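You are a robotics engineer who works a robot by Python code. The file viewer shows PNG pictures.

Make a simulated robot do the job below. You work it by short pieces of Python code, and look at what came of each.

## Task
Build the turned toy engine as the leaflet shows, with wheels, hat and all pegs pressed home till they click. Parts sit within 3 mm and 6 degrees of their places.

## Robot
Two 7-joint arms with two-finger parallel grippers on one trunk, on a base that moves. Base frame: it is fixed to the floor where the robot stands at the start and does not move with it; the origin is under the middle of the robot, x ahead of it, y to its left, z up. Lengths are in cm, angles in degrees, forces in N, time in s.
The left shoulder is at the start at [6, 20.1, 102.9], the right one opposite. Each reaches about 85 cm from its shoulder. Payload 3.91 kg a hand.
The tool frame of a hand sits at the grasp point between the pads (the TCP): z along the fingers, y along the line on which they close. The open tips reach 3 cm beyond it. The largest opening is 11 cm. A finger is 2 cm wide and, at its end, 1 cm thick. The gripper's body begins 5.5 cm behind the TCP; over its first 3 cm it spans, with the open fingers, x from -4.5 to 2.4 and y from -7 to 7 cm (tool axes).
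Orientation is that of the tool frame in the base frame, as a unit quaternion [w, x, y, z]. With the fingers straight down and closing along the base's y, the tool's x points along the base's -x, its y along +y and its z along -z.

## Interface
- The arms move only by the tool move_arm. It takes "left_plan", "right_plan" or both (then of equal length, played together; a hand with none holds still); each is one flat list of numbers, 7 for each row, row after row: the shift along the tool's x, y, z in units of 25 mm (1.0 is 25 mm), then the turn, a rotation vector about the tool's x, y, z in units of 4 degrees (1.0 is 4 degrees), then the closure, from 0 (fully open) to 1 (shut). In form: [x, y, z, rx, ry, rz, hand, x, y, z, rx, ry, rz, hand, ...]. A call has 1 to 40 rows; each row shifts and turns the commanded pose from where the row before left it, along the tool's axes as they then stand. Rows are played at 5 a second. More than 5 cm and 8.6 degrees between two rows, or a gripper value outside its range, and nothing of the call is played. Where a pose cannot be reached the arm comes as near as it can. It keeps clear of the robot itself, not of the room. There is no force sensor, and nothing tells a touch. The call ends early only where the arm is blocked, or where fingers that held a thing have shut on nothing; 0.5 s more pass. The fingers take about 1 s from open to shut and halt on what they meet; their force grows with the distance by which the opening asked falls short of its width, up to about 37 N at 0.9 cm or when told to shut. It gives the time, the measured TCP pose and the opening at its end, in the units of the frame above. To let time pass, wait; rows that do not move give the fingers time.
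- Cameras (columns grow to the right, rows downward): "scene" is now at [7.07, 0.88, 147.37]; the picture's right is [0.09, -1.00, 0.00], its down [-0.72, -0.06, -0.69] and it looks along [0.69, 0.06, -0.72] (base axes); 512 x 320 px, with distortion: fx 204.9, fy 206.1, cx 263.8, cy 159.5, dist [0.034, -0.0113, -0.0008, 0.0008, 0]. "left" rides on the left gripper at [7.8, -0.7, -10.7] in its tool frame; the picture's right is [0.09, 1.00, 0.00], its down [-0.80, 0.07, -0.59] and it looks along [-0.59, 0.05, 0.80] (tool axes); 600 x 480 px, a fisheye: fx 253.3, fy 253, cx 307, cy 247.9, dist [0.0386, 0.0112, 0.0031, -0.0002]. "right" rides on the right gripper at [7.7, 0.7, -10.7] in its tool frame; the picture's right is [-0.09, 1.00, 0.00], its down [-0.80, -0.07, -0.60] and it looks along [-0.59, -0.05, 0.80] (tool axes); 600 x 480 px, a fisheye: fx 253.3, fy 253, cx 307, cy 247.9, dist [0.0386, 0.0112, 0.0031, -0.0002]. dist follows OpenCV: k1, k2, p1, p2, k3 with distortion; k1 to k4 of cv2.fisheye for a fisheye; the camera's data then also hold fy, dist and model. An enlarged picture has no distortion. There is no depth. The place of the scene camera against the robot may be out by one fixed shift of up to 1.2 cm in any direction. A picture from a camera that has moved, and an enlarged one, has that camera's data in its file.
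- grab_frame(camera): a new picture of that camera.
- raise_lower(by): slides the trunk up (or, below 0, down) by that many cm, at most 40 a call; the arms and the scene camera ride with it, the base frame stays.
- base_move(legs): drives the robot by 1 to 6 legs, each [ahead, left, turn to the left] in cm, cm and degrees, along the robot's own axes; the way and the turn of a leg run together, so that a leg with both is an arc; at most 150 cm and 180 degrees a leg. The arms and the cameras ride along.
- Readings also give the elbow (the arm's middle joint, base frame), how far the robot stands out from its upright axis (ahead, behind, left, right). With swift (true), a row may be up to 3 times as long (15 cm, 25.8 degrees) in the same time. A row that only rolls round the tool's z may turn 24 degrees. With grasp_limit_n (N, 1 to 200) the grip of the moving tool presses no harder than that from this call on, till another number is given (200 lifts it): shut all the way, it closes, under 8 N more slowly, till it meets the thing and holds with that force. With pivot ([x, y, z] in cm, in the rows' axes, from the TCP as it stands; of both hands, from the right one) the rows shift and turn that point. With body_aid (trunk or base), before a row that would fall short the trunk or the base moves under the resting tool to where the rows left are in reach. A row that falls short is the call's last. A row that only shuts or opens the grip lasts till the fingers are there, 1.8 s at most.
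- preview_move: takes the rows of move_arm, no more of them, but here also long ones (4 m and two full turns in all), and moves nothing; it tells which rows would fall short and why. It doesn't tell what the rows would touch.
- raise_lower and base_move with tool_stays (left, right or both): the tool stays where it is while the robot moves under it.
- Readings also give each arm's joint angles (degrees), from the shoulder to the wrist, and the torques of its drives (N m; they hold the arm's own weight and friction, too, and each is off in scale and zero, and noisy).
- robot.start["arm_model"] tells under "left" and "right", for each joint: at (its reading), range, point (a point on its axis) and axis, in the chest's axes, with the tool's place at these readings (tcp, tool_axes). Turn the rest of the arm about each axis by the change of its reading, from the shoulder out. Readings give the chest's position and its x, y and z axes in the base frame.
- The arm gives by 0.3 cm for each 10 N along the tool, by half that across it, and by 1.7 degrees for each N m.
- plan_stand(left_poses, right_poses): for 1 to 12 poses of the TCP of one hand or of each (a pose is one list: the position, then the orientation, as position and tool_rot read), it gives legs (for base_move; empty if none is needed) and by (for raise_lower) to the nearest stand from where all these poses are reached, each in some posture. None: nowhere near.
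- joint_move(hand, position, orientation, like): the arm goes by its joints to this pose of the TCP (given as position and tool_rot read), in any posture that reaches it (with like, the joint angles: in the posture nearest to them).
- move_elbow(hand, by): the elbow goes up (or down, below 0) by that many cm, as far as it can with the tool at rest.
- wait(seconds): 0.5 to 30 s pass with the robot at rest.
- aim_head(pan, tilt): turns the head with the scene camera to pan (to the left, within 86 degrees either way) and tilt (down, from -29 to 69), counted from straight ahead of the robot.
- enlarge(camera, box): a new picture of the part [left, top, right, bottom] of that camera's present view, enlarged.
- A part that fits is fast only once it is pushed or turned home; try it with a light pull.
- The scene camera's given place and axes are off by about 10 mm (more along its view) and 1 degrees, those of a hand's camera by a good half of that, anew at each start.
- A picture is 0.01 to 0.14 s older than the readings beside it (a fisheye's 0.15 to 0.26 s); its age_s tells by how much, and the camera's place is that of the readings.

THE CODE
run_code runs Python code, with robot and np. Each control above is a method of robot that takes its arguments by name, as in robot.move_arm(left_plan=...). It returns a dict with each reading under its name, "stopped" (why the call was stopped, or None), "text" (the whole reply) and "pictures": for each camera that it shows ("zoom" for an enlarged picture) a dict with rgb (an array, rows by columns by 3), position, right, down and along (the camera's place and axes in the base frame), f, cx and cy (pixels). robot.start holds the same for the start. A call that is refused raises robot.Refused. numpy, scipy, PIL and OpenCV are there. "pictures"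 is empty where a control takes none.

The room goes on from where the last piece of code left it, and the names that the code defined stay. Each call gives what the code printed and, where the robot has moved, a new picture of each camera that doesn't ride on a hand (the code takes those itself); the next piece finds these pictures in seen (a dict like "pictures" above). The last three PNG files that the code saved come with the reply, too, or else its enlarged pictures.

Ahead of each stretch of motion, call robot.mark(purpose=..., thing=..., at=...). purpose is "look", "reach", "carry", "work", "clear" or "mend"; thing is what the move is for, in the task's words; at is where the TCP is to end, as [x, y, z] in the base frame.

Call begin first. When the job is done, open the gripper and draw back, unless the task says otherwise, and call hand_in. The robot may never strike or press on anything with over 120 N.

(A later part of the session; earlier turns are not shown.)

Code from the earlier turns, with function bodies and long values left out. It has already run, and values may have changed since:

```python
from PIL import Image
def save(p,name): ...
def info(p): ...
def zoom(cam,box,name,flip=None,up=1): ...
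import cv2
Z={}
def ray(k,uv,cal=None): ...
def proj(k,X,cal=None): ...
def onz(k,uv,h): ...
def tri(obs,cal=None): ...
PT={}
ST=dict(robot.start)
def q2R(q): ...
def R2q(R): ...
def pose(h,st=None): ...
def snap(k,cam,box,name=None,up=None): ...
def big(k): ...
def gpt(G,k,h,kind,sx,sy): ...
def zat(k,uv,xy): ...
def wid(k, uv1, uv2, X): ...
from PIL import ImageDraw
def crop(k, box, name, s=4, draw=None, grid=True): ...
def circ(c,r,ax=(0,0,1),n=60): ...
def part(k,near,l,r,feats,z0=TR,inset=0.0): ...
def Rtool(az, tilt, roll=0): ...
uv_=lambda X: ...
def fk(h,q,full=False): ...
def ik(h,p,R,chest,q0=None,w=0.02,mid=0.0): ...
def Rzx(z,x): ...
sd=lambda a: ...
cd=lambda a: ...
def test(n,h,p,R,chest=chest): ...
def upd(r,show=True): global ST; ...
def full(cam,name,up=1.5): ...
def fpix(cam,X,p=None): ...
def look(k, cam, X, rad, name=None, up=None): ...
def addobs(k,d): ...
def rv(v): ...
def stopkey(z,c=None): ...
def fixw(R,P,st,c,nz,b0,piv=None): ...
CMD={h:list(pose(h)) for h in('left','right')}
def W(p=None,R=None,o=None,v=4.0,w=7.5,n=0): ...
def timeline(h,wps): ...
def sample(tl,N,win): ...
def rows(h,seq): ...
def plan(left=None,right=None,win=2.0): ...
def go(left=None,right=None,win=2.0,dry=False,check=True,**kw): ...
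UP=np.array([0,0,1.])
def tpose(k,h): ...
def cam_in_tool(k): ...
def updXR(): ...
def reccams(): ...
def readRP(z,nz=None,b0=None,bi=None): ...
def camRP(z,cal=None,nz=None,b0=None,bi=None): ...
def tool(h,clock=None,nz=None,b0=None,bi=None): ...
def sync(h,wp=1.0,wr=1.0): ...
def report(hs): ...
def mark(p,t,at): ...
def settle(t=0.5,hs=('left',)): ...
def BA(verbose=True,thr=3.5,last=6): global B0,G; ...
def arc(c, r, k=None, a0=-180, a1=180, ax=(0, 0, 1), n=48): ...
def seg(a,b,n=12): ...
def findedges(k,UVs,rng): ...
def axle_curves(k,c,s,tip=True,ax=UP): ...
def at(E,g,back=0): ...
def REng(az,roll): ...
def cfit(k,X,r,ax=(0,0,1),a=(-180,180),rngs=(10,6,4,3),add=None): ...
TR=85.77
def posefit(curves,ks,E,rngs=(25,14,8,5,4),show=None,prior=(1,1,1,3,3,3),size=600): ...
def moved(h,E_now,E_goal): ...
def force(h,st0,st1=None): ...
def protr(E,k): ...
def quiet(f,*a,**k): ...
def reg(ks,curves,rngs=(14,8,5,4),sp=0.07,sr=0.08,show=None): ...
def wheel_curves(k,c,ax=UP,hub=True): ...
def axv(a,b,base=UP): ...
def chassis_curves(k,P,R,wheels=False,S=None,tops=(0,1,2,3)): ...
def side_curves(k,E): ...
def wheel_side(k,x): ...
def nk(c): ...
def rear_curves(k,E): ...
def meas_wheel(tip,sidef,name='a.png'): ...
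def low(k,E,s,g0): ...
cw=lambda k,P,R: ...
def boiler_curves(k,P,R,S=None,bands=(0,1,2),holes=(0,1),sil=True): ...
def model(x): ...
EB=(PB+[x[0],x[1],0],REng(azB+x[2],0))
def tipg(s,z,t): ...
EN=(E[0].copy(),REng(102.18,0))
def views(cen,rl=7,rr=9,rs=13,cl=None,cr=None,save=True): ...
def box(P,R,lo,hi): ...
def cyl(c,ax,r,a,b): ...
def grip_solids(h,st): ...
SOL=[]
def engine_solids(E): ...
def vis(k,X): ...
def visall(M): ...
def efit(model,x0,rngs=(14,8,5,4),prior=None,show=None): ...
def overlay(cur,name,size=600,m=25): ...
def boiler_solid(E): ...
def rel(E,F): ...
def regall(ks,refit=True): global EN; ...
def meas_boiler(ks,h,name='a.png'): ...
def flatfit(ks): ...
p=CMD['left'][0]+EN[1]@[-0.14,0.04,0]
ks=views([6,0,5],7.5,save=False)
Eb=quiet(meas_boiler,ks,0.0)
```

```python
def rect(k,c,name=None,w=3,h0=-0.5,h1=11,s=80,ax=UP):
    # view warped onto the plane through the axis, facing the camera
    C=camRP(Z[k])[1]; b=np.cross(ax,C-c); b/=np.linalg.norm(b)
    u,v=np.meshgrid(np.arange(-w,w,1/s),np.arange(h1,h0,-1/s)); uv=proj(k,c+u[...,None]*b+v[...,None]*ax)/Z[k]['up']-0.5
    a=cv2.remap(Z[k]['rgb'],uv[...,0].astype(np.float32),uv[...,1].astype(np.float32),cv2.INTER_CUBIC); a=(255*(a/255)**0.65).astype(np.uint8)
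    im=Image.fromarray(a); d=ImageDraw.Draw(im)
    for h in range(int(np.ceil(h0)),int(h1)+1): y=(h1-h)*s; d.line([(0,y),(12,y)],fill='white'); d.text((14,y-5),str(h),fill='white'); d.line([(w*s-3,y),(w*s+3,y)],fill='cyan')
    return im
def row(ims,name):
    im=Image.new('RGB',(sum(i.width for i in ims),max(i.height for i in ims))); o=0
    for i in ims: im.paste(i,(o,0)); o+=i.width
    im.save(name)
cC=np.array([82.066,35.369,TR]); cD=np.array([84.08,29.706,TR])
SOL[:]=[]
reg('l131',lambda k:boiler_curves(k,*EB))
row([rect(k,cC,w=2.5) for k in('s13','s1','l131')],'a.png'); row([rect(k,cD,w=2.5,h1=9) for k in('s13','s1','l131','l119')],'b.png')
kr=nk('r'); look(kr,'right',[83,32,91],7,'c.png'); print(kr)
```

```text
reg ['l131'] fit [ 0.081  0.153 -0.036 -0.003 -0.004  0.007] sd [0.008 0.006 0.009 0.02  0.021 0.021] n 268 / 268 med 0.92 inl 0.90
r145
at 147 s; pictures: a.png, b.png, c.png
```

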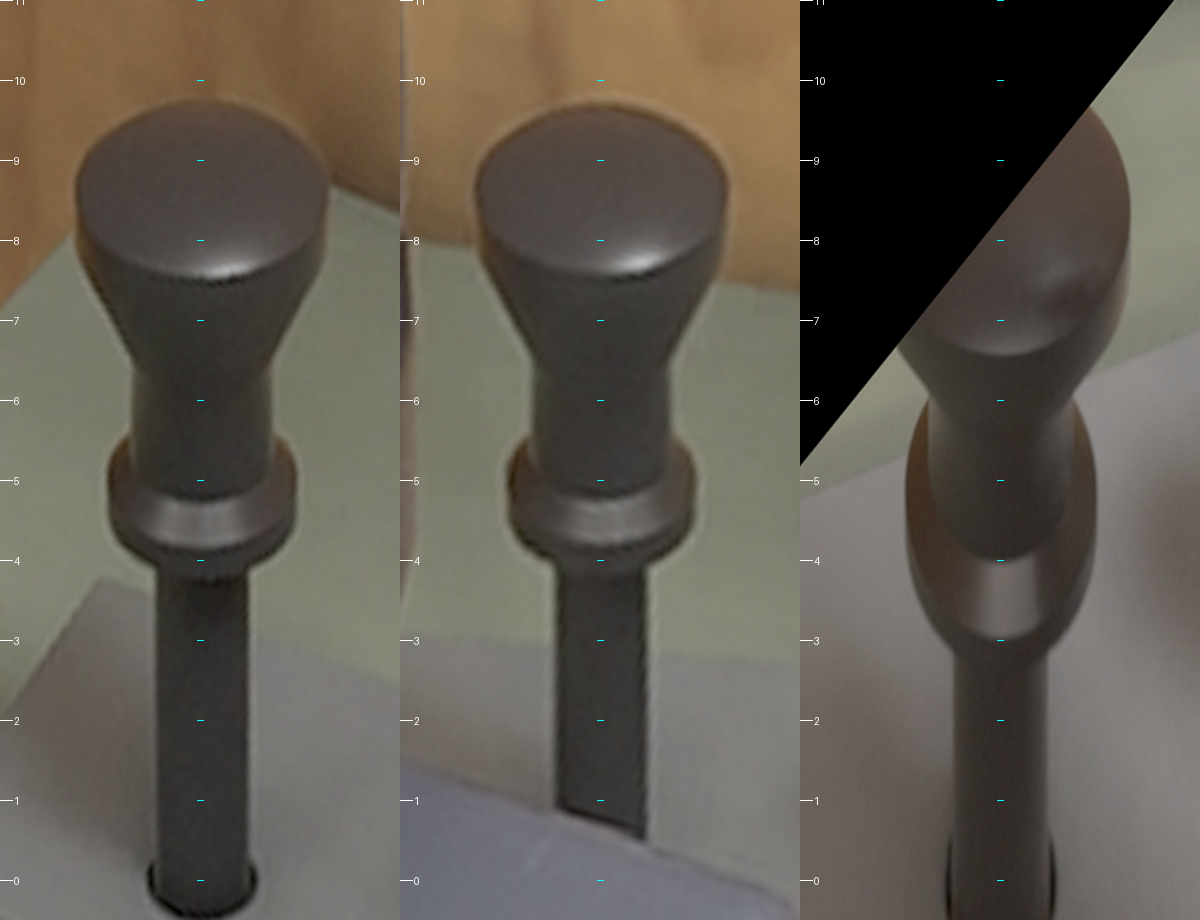

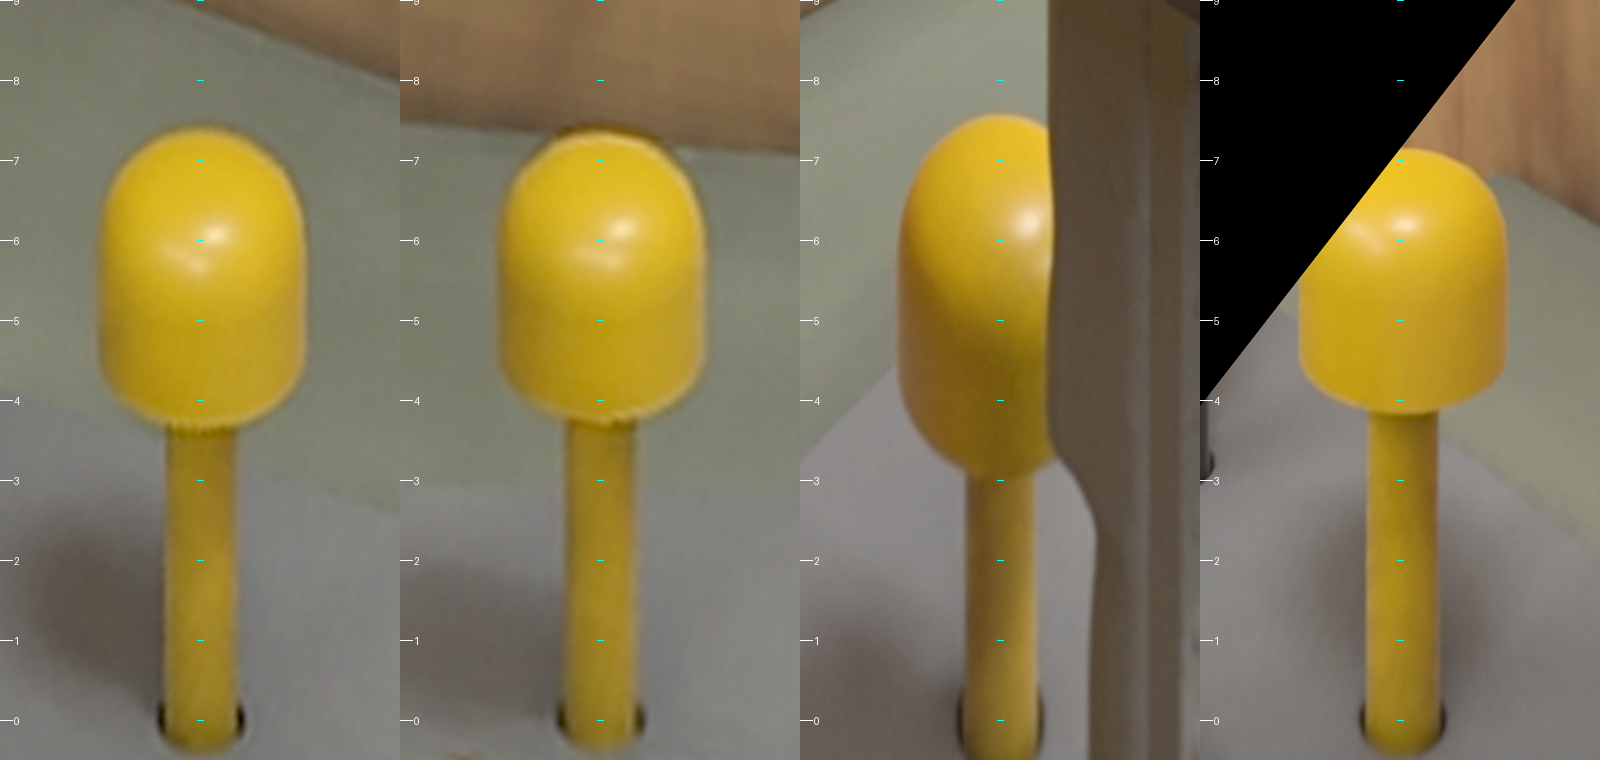

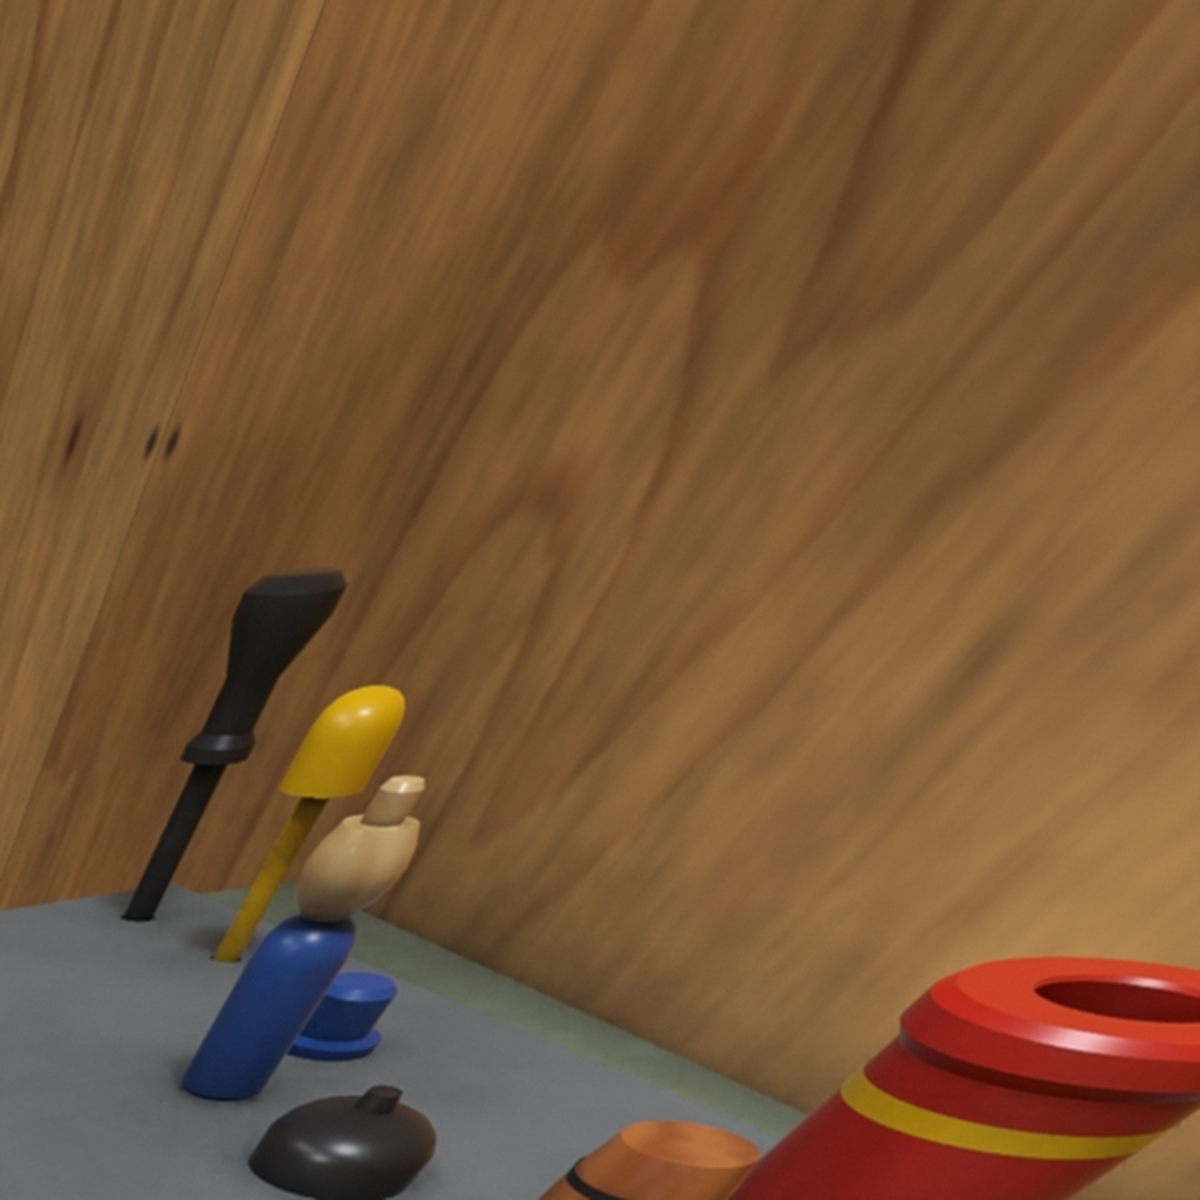

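```python
import inspect
print(CMD); print(EN); print(PT)
full('scene','s.png'); full('left','l.png'); full('right','r.png')
```

```text
{'left': [array([53.992, -1.753, 92.942]), array([[-0.211,  0.977,  0.   ],
       [ 0.977,  0.211,  0.   ],
       [ 0.   ,  0.   , -1.   ]])], 'right': [array([ 57.39 , -17.593,  88.986]), array([[-0.079,  0.977, -0.196],
       [ 0.366,  0.211,  0.906],
       [ 0.927,  0.   , -0.375]])]}
(array([54.849, -5.858, 85.316]), array([[-0.217, -0.976, -0.004],
       [ 0.976, -0.217, -0.009],
       [ 0.008, -0.006,  1.   ]]))
{'h_chim': array([52.307, -0.661, 87.702]), 'h_dome': array([53.68 , -6.309, 87.705]), 'h_cab': array([ 55.12 , -12.236,  87.7  ]), 'h_bar': array([ 56.255, -16.897,  87.699]), 'ax_f': array([49.694, -1.803, 85.16 ]), 'ax_r': array([ 52.905, -15.029,  85.163]), 'c_rn': array([ 54.021, -19.496,  87.697]), 'c_rf': array([ 59.464, -18.167,  87.699]), 'c_fn': array([48.666,  2.483, 87.695]), 'b_fn': array([48.937,  1.247, 83.992]), 'b_rn': array([ 53.639, -18.095,  83.991]), 'm_rn': array([ 53.979, -19.488,  86.178]), 'tray_tl': array([62.076, 31.98 , 85.776]), 'tray_bl': array([62.059, 31.979, 83.994]), 'tab_t': array([34.571, 33.438, 83.952]), 'tab_b': array([34.474, 33.342, 80.771]), 'sh1': array([44.588, 25.72 , 46.142]), 'sh2': array([ 53.603, -11.122,  45.938]), 'sh3': array([42.135, 27.137, 10.337]), 'sh4': array([50.9 , -9.59, 10.92]), 'leg': array([37.284, 34.005, -0.156]), 'fl1': array([39.161, 50.727,  0.006]), 'fl2': array([26.702, 59.819, -0.008]), 'fl3': array([26.746, 46.856, -0.019]), 'c_ff': array([54.109,  3.804, 87.698]), 'ax1tip': array([69.664, 25.354, 93.942]), 'b_h1': array([75.046, 31.053, 90.606]), 'b_h2': array([76.995, 25.602, 90.622]), 'wBhub': array([77.081,  3.729, 87.22 ]), 'tray_tr': array([74.73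 , -3.825, 85.776]), 'tray_br': array([74.699, -3.814, 83.991]), 'knob': array([81.752, 10.818, 87.772]), 'ax2tip': array([72.383, 17.298, 93.945]), 'bartop': array([84.254,  3.746, 89.203]), 'drvtop': array([80.411, 16.931, 92.761]), 'hattop': array([84.685, 20.553, 87.415]), 'wAhub': array([88.729, 14.3  , 87.22 ]), 'cabtop': array([91.825,  6.425, 90.717]), 'axR': array([61.505, 10.114, 92.069]), 'axF': array([47.905, 10.258, 92.121])}
at 147 s; pictures: s.png, l.png, r.png
```

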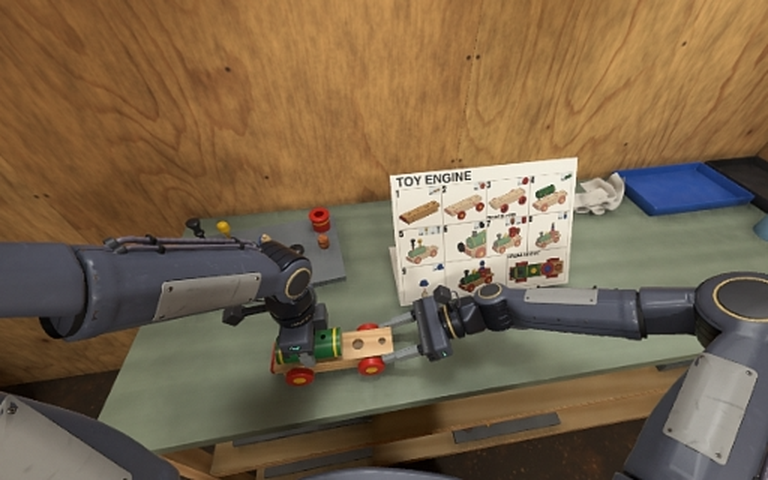

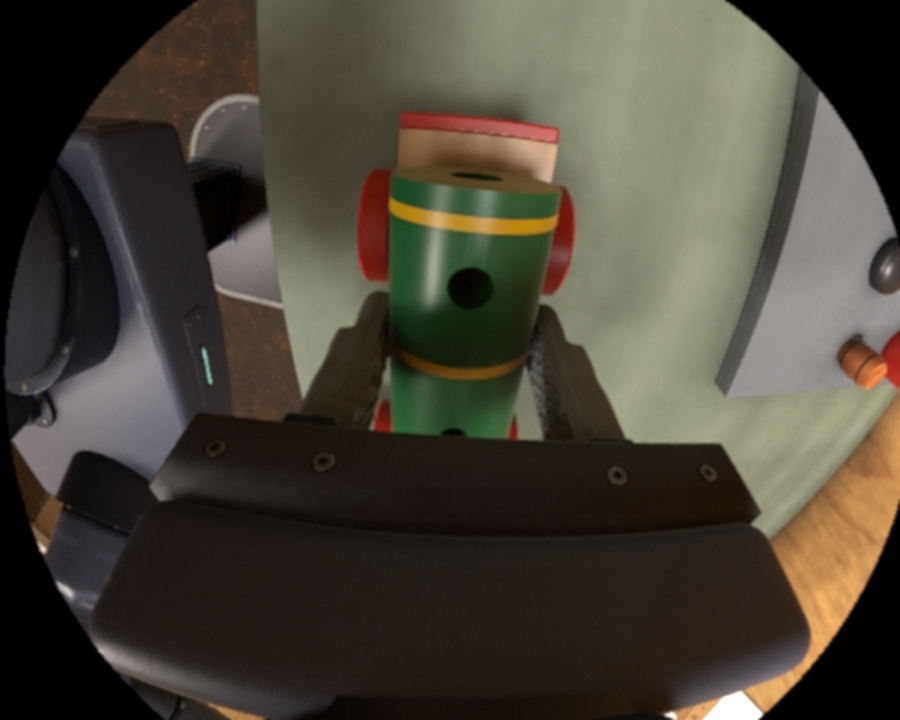

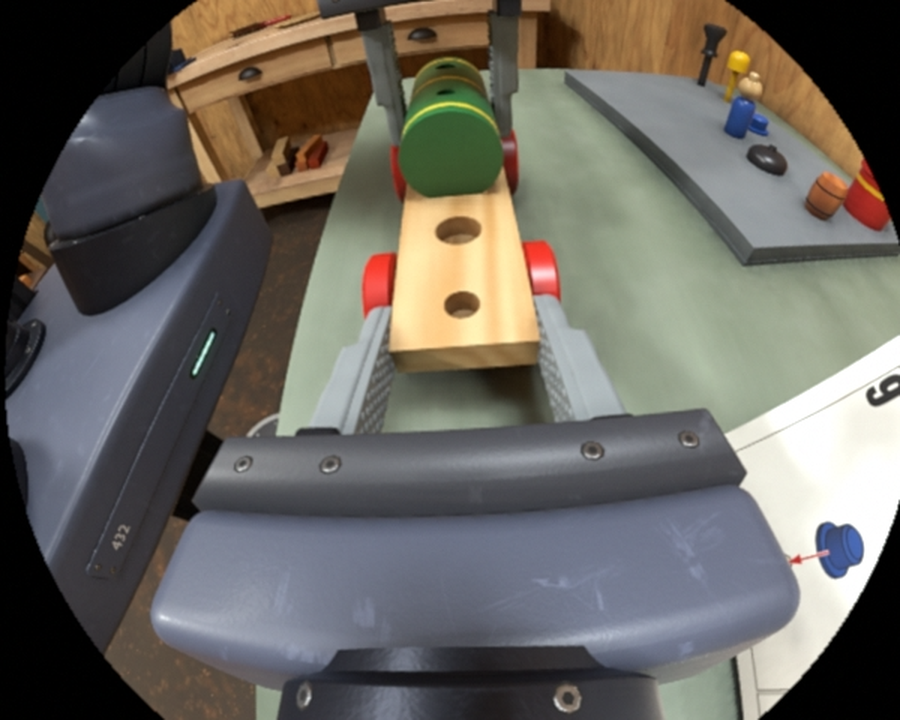

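```python
snap(nk('s'),'scene',[255,100,390,210],'a.png')
```

```text
at 147 s; pictures: a.png
```

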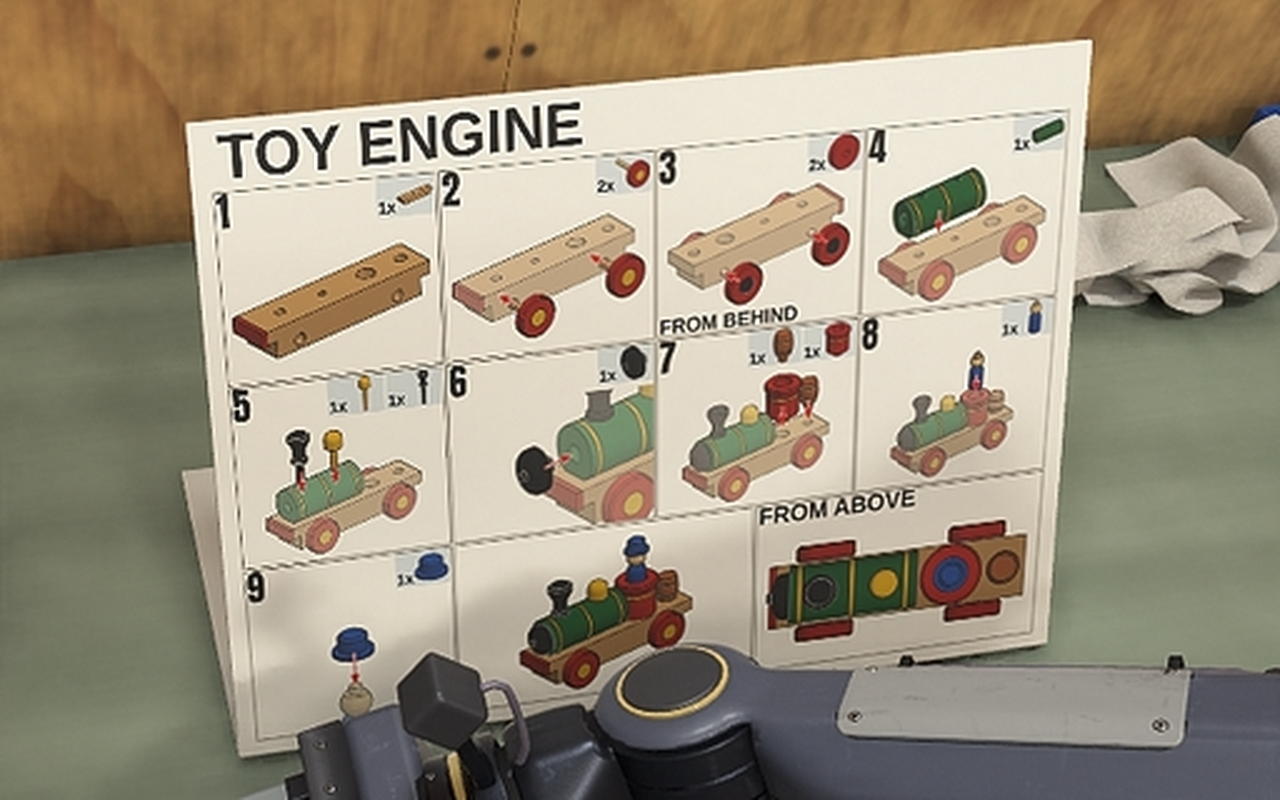

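```python
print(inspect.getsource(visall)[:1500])
for az,t in((12,12),(12,15),(25,12),(30,10)):
    R=Rtool(az,t); g=cC+UP*8.35-R[:,2]*2.0
    test(f'chim {az} {t}','left',g,R); test(' up','left',g+UP*7,R)
    g=cD+UP*5.4-R[:,2]*2.4
    test(f'dome {az} {t}','left',g,R)
print(ST['left_joint angles'],ST['chest position'])
RC=Rtool(20,13); gC=cC+UP*8.35-RC[:,2]*2.0
p0=CMD['left'][0]
wp=[W(o=7.2,n=3),W(p0+UP*6.5,o=7.2,v=2.5),W(gC+UP*3.2,RC,o=5.5)]
s=go(left=wp+[W(gC,v=2)],dry=True)
```

```text
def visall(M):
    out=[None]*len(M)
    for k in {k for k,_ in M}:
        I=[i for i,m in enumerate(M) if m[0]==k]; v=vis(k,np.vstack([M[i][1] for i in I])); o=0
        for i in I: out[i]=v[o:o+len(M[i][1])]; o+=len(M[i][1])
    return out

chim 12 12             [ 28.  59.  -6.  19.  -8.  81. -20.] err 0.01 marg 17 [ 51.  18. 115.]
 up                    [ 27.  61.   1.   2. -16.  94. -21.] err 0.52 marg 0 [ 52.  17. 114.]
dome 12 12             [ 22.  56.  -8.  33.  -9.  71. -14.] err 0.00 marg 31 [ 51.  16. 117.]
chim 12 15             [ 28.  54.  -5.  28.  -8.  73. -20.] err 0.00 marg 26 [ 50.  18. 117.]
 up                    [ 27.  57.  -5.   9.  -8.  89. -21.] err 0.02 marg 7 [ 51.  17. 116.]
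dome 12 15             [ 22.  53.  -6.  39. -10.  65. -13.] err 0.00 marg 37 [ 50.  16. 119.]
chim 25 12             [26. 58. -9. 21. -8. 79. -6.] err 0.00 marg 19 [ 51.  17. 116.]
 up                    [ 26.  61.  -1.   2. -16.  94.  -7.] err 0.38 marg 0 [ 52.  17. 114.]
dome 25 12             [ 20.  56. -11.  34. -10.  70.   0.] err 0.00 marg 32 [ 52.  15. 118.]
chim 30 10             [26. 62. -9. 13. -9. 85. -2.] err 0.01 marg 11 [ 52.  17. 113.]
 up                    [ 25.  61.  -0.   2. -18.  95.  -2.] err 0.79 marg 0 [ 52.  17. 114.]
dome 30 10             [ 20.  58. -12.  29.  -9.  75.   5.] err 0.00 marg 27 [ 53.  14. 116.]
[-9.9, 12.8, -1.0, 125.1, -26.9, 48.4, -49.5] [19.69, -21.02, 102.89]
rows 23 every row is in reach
at 147 s; pictures: scene
```

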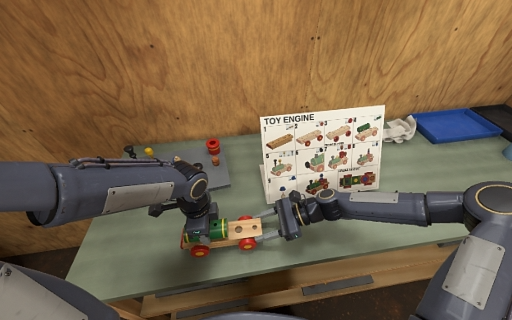

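```python
RC=Rtool(20,16); gC=cC+UP*8.35-RC[:,2]*2.0
mark('clear','boiler',p0+UP*6)
go(left=[W(o=7.0,n=4),W(p0+UP*6.0,o=7.0,v=2.5)],win=1.0)
mark('reach','chimney',gC)
go(left=[W(gC+UP*2.6,RC,o=5.2)])
settle()
kl=nk('l'); look(kl,'left',cC+UP*5,7,'a.png'); kr=nk('r'); look(kr,'right',cC+UP*6,8,'b.png'); ks=nk('s'); look(ks,'scene',EN[0]+UP*4,13,'c.png'); print(kl,kr,ks)
```

```text
rows 8 chest [19.68, -21.02, 102.89]
left t 148.8 cmd [53.992 -1.753 98.942] err [-0.36 -0.15 -0.01] camerr [-0.32 -0.26  0.06] rot [ 0.06 -0.08  0.05] open 6.98 
   q [-11.9, 5.8, 1.5, 120.1, -22.8, 60.9, -51.7] tau [-2.43, -5.47, 1.42, -5.1, -0.04, 0.11, 0.0]
rows 16 chest [19.63, -20.99, 102.98]
left t 152.5 cmd [81.548 35.18  98.643] err [-0.3   0.04 -0.26] camerr [-0.28  0.02 -0.15] rot [0.02 0.22 0.16] open 5.3 
   q [23.0, 50.8, -19.1, 31.5, 1.9, 72.4, -14.2] tau [-6.24, -18.65, -0.46, -6.93, -0.04, -0.36, -0.05]
left t 153.0 cmd [81.548 35.18  98.643] err [-0.27  0.05 -0.27] camerr [-0.24  0.02 -0.16] rot [0.09 0.18 0.06] open 5.3 
   q [23.0, 50.8, -19.1, 31.5, 1.9, 72.3, -14.3] tau [-6.07, -18.91, -0.54, -6.56, 0.01, -0.37, -0.07]
l147 r148 s149
at 153 s; pictures: scene, a.png, b.png, c.png
```

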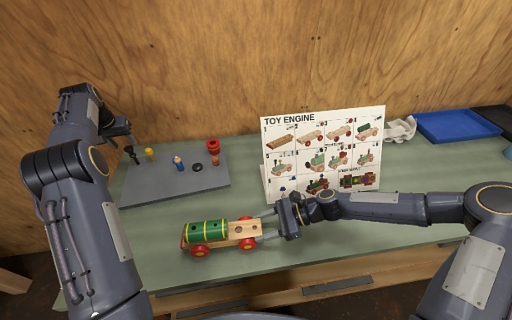

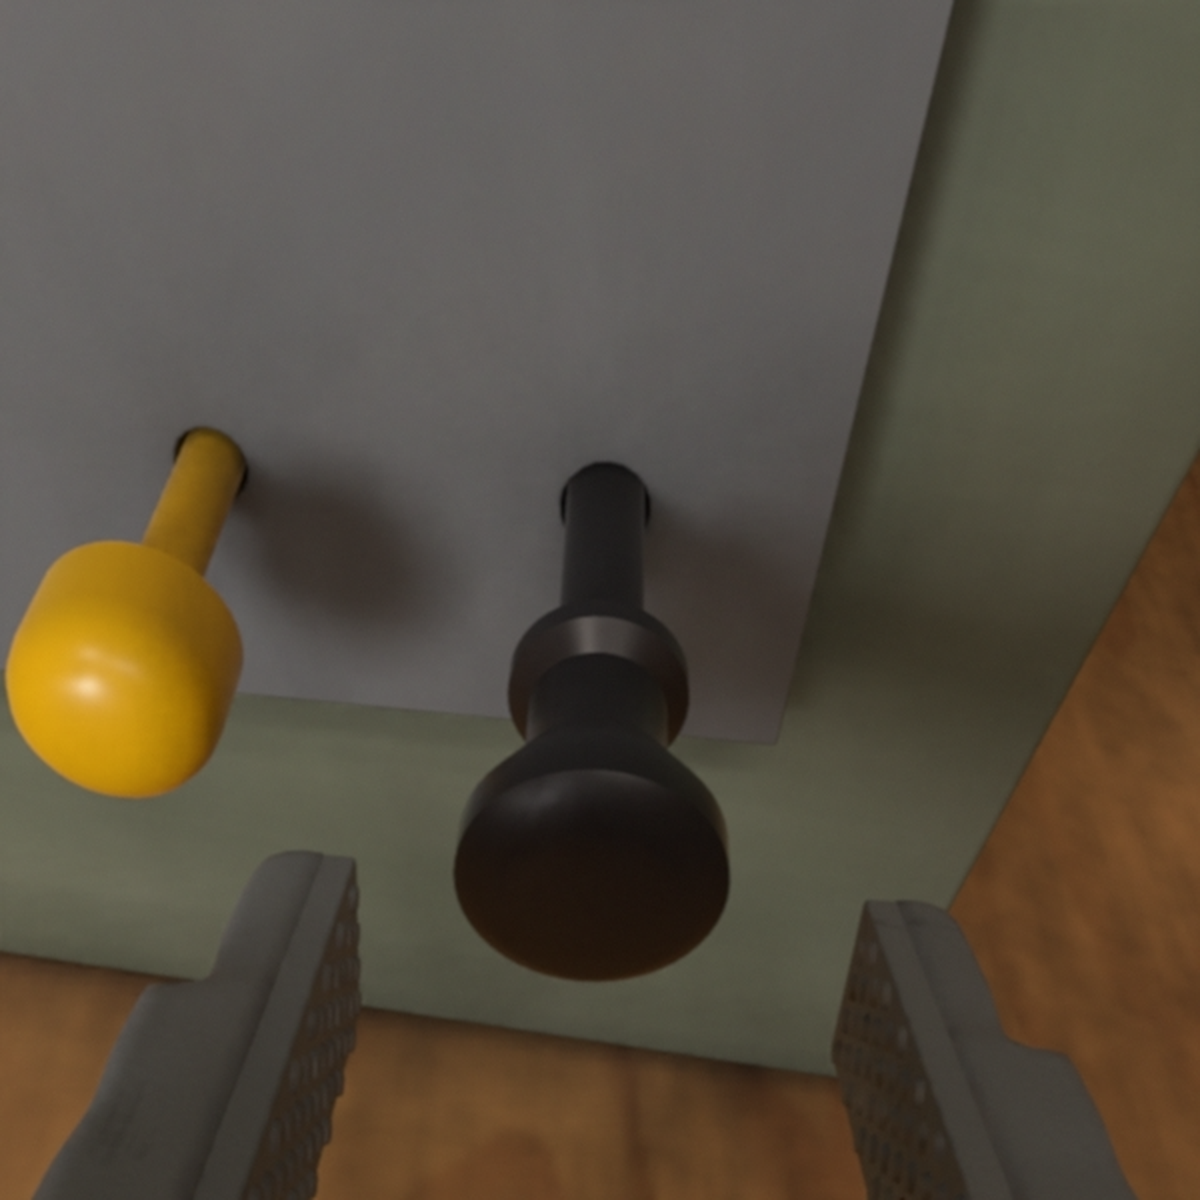

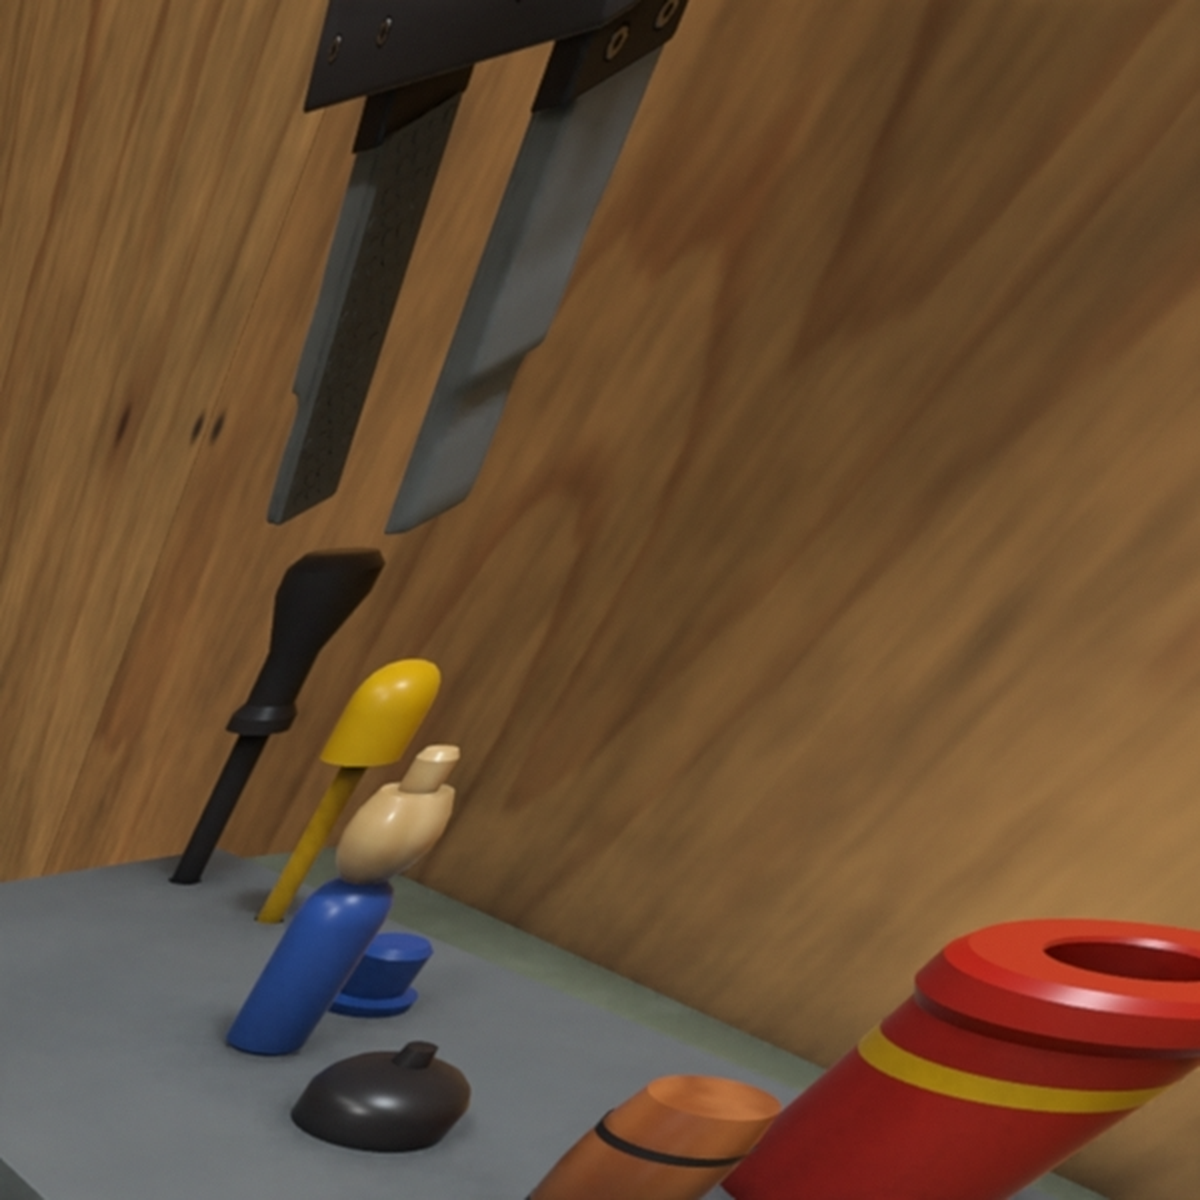

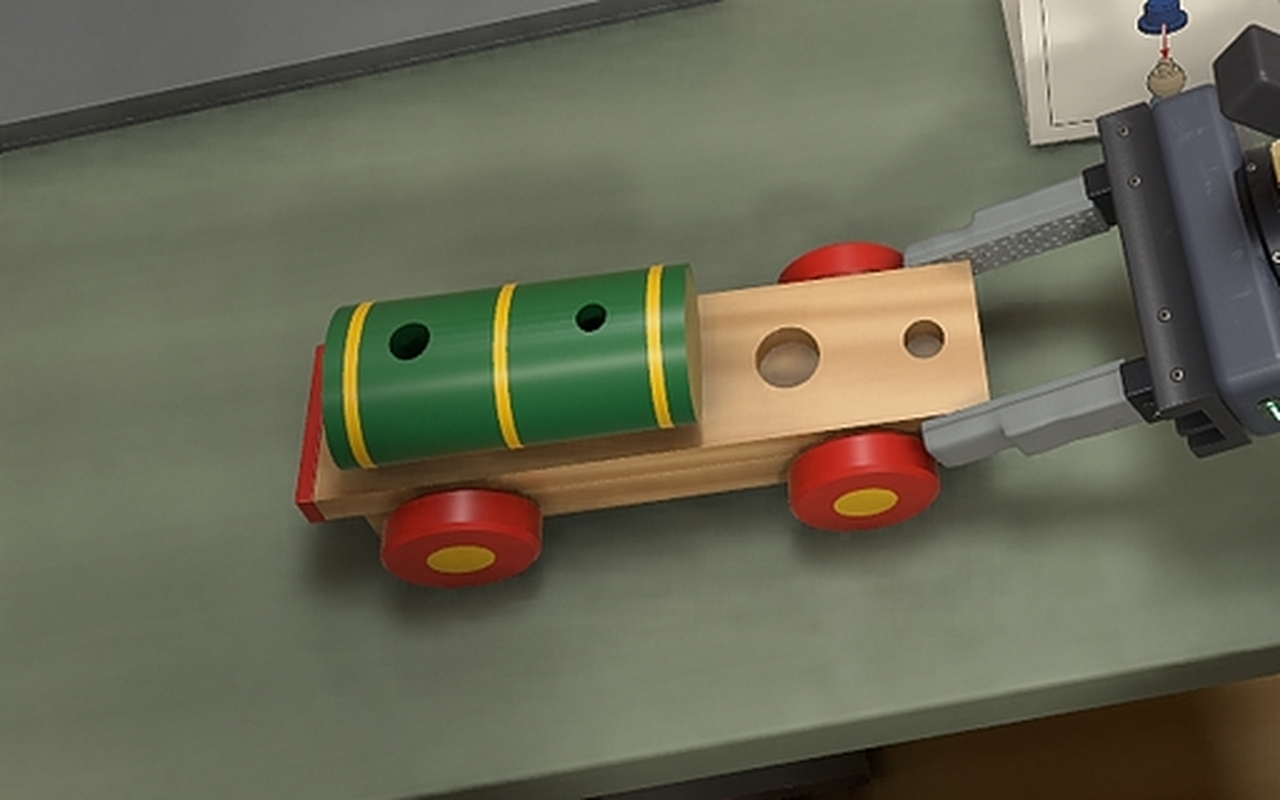

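```python
def lathe_solid(P,ax,prof,m=0.04):
    h=np.array([p[0] for p in prof])+np.arange(len(prof))*1e-6; r=np.array([p[1] for p in prof])
    def f(X):
        D=X-P; t=D@ax; rr=np.minimum(np.interp(t-m,h,r,left=0,right=0),np.interp(t+m,h,r,left=0,right=0))-m
        return (rr>0)&((D**2).sum(-1)-t*t<rr*rr)
    return f
def lathe_curves(k,P,ax,sides,rings):
    # sides: (h0,r0,h1,r1); rings: (h,r,a0,a1)
    C=camRP(Z[k])[1]-P; hc=C@ax; a=C-hc*ax; D=np.linalg.norm(a); a/=D; b=np.cross(ax,a); out=[]
    for h0,r0,h1,r1 in sides:
        rc=r0+(r1-r0)*(hc-h0)/(h1-h0); t=np.arccos(np.clip(rc/D,-0.999,0.999))
        for s in(1,-1):
            u=np.cos(t)*a+s*np.sin(t)*b; out.append(seg(P+ax*h0+u*r0,P+ax*h1+u*r1,max(5,int(abs(h1-h0)*6))))
    for h,r,a0,a1 in rings: out.append(arc(P+ax*h,r,k,a0,a1,ax))
    return [(k,X) for X in out]
row([rect(kl,cC,w=2.2,h1=9.5,s=100),rect(kr,cC,w=2.2,h1=9.5,s=100),rect(kl,cD,w=2.2,h1=9.5,s=100),rect(kr,cD,w=2.2,h1=9.5,s=100)],'a.png')
kr2=nk('r'); look(kr2,'right',EN[0]+EN[1]@[-3,0,5],9)
EB=meas_boiler([kr2,ks],0,'b.png'); print(EN)
```

```text
fit [-0.007  0.054 -0.002 -0.472 -0.097 -0.064] sd [0.008 0.007 0.008 0.062 0.121 0.031] n 301 / 522 med 0.45 inl 0.97
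reg ['r150'] fit [-0.01   0.017 -0.022 -0.006 -0.001  0.008] sd [0.008 0.012 0.014 0.023 0.02  0.023] n 117 / 224 med 0.49 inl 0.99
reg ['s149'] fit [-0.001 -0.001  0.028 -0.002 -0.002  0.021] sd [0.015 0.015 0.033 0.015 0.015 0.028] n 185 / 298 med 0.03 inl 0.99
fit [-0.048 -0.024 -0.032 -0.284 -0.131 -0.099] sd [0.011 0.005 0.003 0.057 0.194 0.052] n 498 / 536 med 0.55 inl 0.92
boiler in engine [4.301 0.062 3.806] [-0.075 -0.176 -0.036]
(array([54.841, -5.804, 85.315]), array([[-0.216, -0.976, -0.006],
       [ 0.976, -0.216, -0.001],
       [-0.001, -0.006,  1.   ]]))
at 153 s; pictures: a.png, b.png
```

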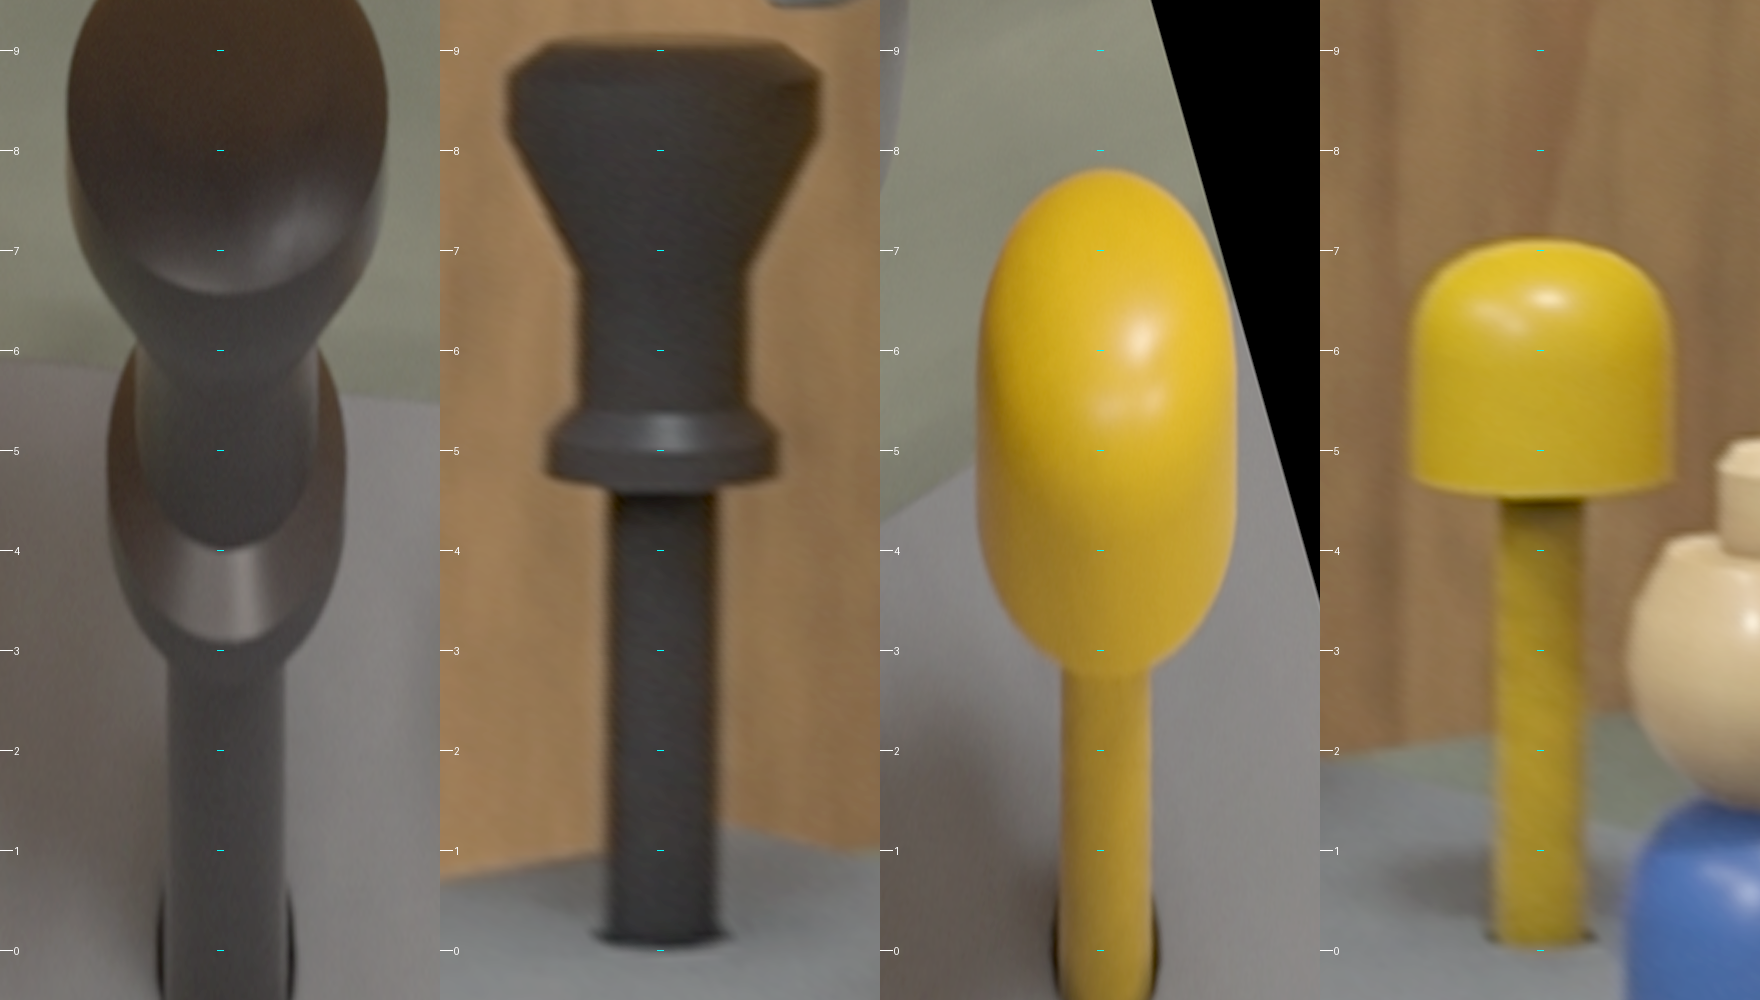

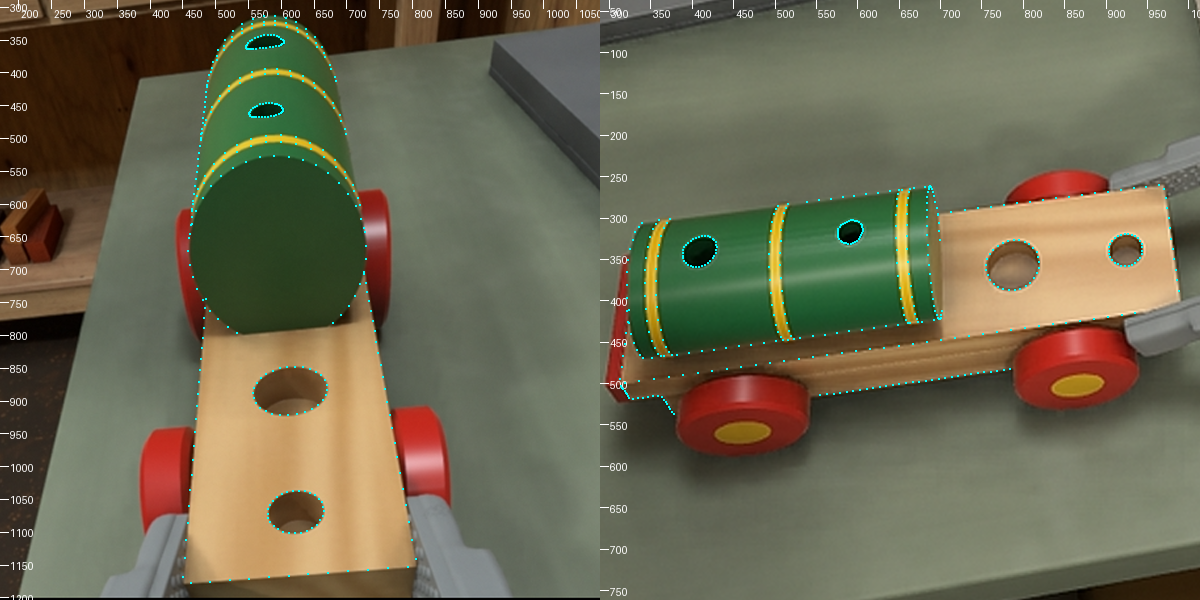

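```python
# origins: underside of collar / cap
CH=dict(prof=[(-6,.45),(-5.85,.58),(0,.58),(0,1.18),(.4,1.18),(.75,.88),(2.05,.88),(3.5,1.58),(4.0,1.58),(4.3,1.2)],
        sides=[(-5.7,.58,-0.1,.58),(.85,.88,1.95,.88),(2.15,.928,3.4,1.532)],rings=[(0,1.18,-80,80),(.4,1.18,-120,120),(.75,.88,-70,70),(4.0,1.58,-180,180)])
DO=dict(prof=[(-6,.33),(-5.85,.44),(0,.44),(0,1.3),(1.35,1.3),(1.85,1.1),(2.2,.7),(2.35,0.1)],sides=[(-5.7,.44,-0.1,.44),(.05,1.3,1.3,1.3)],rings=[(0,1.3,-85,85)])
def pegfit(M,P,ax,ks,extra=[],show=None,rngs=(14,8,5,4),prior=(1,1,1,3,3),size=600):
    P=np.array(P,float); ax=np.array(ax,float)
    for it in range(2):
        SOL[:]=extra+[lathe_solid(P,ax,M['prof'],0.15 if it==0 else 0.05)]
        b1=np.cross(ax,[0.1,1,0.2] if abs(ax[2])>0.5 else UP); b1/=np.linalg.norm(b1); b2=np.cross(ax,b1)
        f=lambda x:(P+x[:3],rv(x[3]*b1+x[4]*b2)@ax)
        m=lambda x:sum([lathe_curves(k,*f(x),M['sides'],M['rings']) for k in ks],[])
        x=quiet(efit,m,np.zeros(5),rngs=rngs,prior=np.array(prior,float)) if it==0 else efit(m,np.zeros(5),rngs=(5,4),prior=np.array(prior,float))
        P,ax=f(x)
    if show: overlay(sum([lathe_curves(k,P,ax,M['sides'],M['rings']) for k in ks],[]),show,size)
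    return P,ax
traysol=lambda X:(X[...,2]<TR+0.7)
PCH=pegfit(CH,cC+UP*4.6,UP,[kl,kr],[traysol],'a.png'); print(PCH,PCH[0]-cC)
PDO=pegfit(DO,cD+UP*4.6,UP,[kl,kr],[traysol],'b.png'); print(PDO,PDO[0]-cD)
print(pegfit(CH,cC+UP*4.6,UP,[kl],[traysol],prior=(1,1,1,.01,.01))[0]-cC)
```

```text
fit [ 0.005  0.002 -0.012  0.043 -0.046] sd [0.004 0.003 0.005 0.059 0.071] n 339 / 422 med 0.52 inl 0.85
(array([82.034, 35.29 , 90.531]), array([-0.   , -0.002,  1.   ])) [-0.032 -0.079  4.761]
fit [ 0.001 -0.    -0.002 -0.    -0.047] sd [0.006 0.003 0.008 0.075 0.221] n 148 / 204 med 0.48 inl 0.99
(array([84.056, 29.652, 90.519]), array([ 0.007, -0.002,  1.   ])) [-0.024 -0.054  4.749]
fit [ 0.003  0.001 -0.003 -0.003  0.   ] sd [0.01  0.005 0.013 0.011 0.01 ] n 173 / 211 med 0.58 inl 0.82
[-0.052 -0.089  4.789]
at 153 s; pictures: a.png, b.png
```

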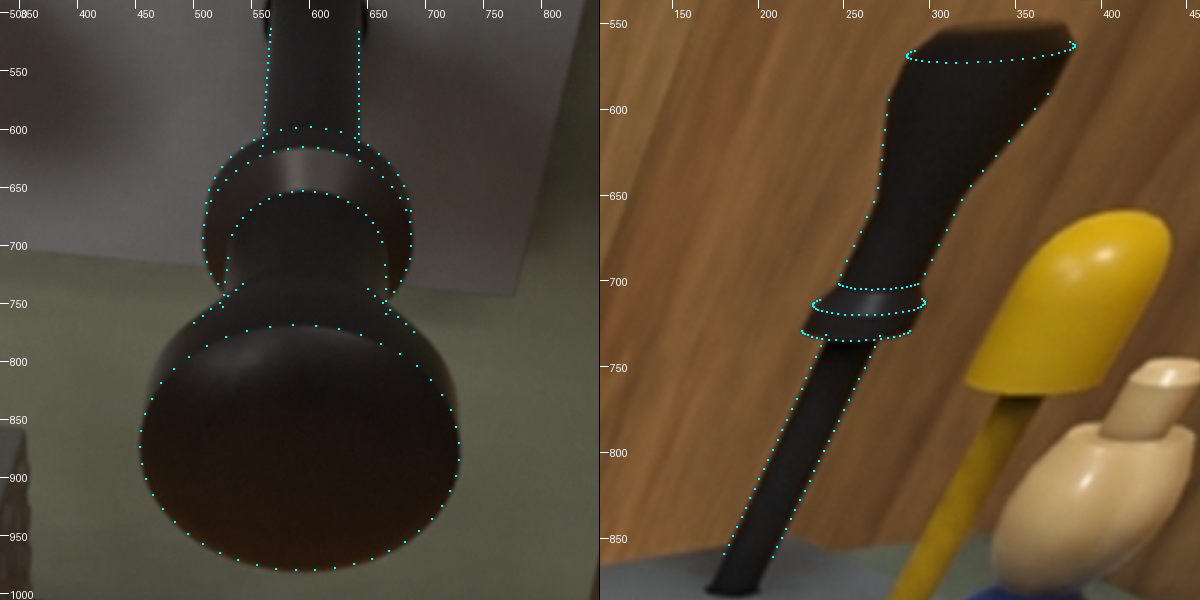

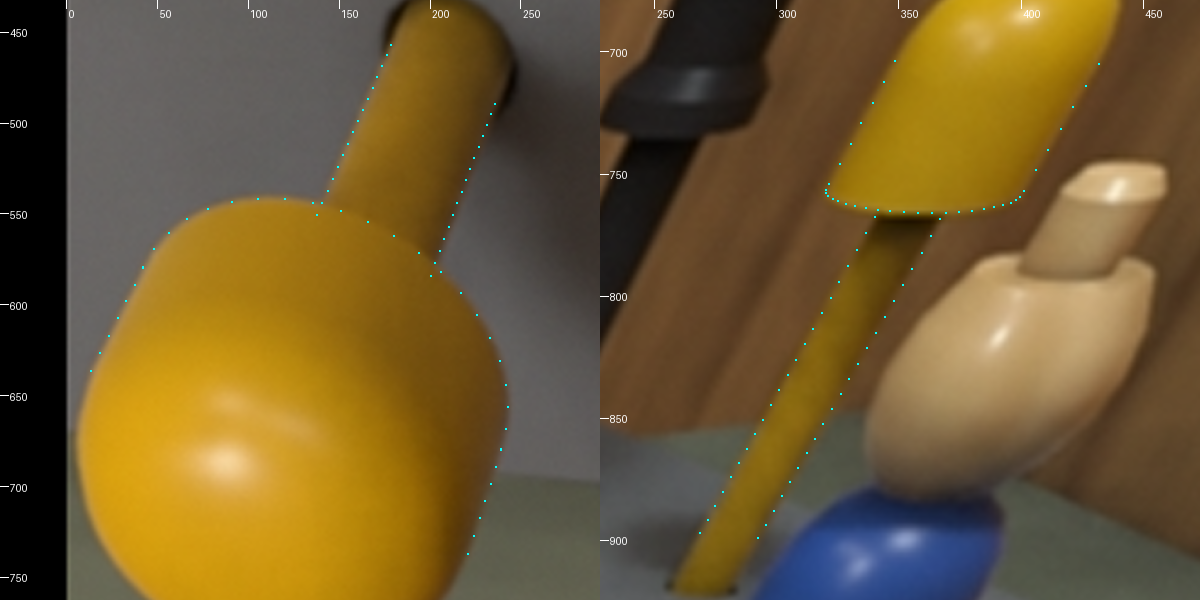

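```python
def terr(h='left'): return tool(h)[0]-CMD[h][0]
def intool(X,h='left'): p,R=tool(h); return (X-p)@R
gC=PCH[0]+UP*3.75-RC[:,2]*1.8; e=terr(); e[2]=0
mark('reach','chimney',gC)
go(left=[W(gC-e*0.7,o=4.2,v=1.0)],win=1.5); settle()
kl=nk('l'); look(kl,'left',cC+UP*5,6,'a.png')
P=pegfit(CH,*PCH,[kl],[traysol],prior=(1,1,1,.01,.01)); print(P[0]-PCH[0],intool(P[0]+UP*3.75))
```

```text
rows 5 chest [19.64, -20.99, 102.98]
left t 155.0 cmd [81.738 35.104 96.011] err [-0.16 -0.21  0.05] camerr [-0.15 -0.09  0.02] rot [-0.03  0.16  0.06] open 4.31 
   q [23.1, 51.8, -18.9, 34.0, 1.9, 68.9, -14.1] tau [-6.17, -18.35, -0.63, -6.96, -0.06, -0.28, -0.02]
left t 155.5 cmd [81.738 35.104 96.011] err [-0.17 -0.19  0.03] camerr [-0.16 -0.07  0.01] rot [-0.04  0.19  0.06] open 4.31 
   q [23.1, 51.8, -18.9, 34.0, 1.9, 68.9, -14.1] tau [-5.78, -18.31, -0.72, -6.72, 0.05, -0.28, -0.06]
fit [ 0.     0.    -0.     0.     0.002] sd [0.008 0.004 0.009 0.01  0.011] n 175 / 211 med 0.57 inl 0.83
[-0.018  0.043 -0.04 ] [-0.014  0.129  1.851]
at 155 s; pictures: scene, a.png
```

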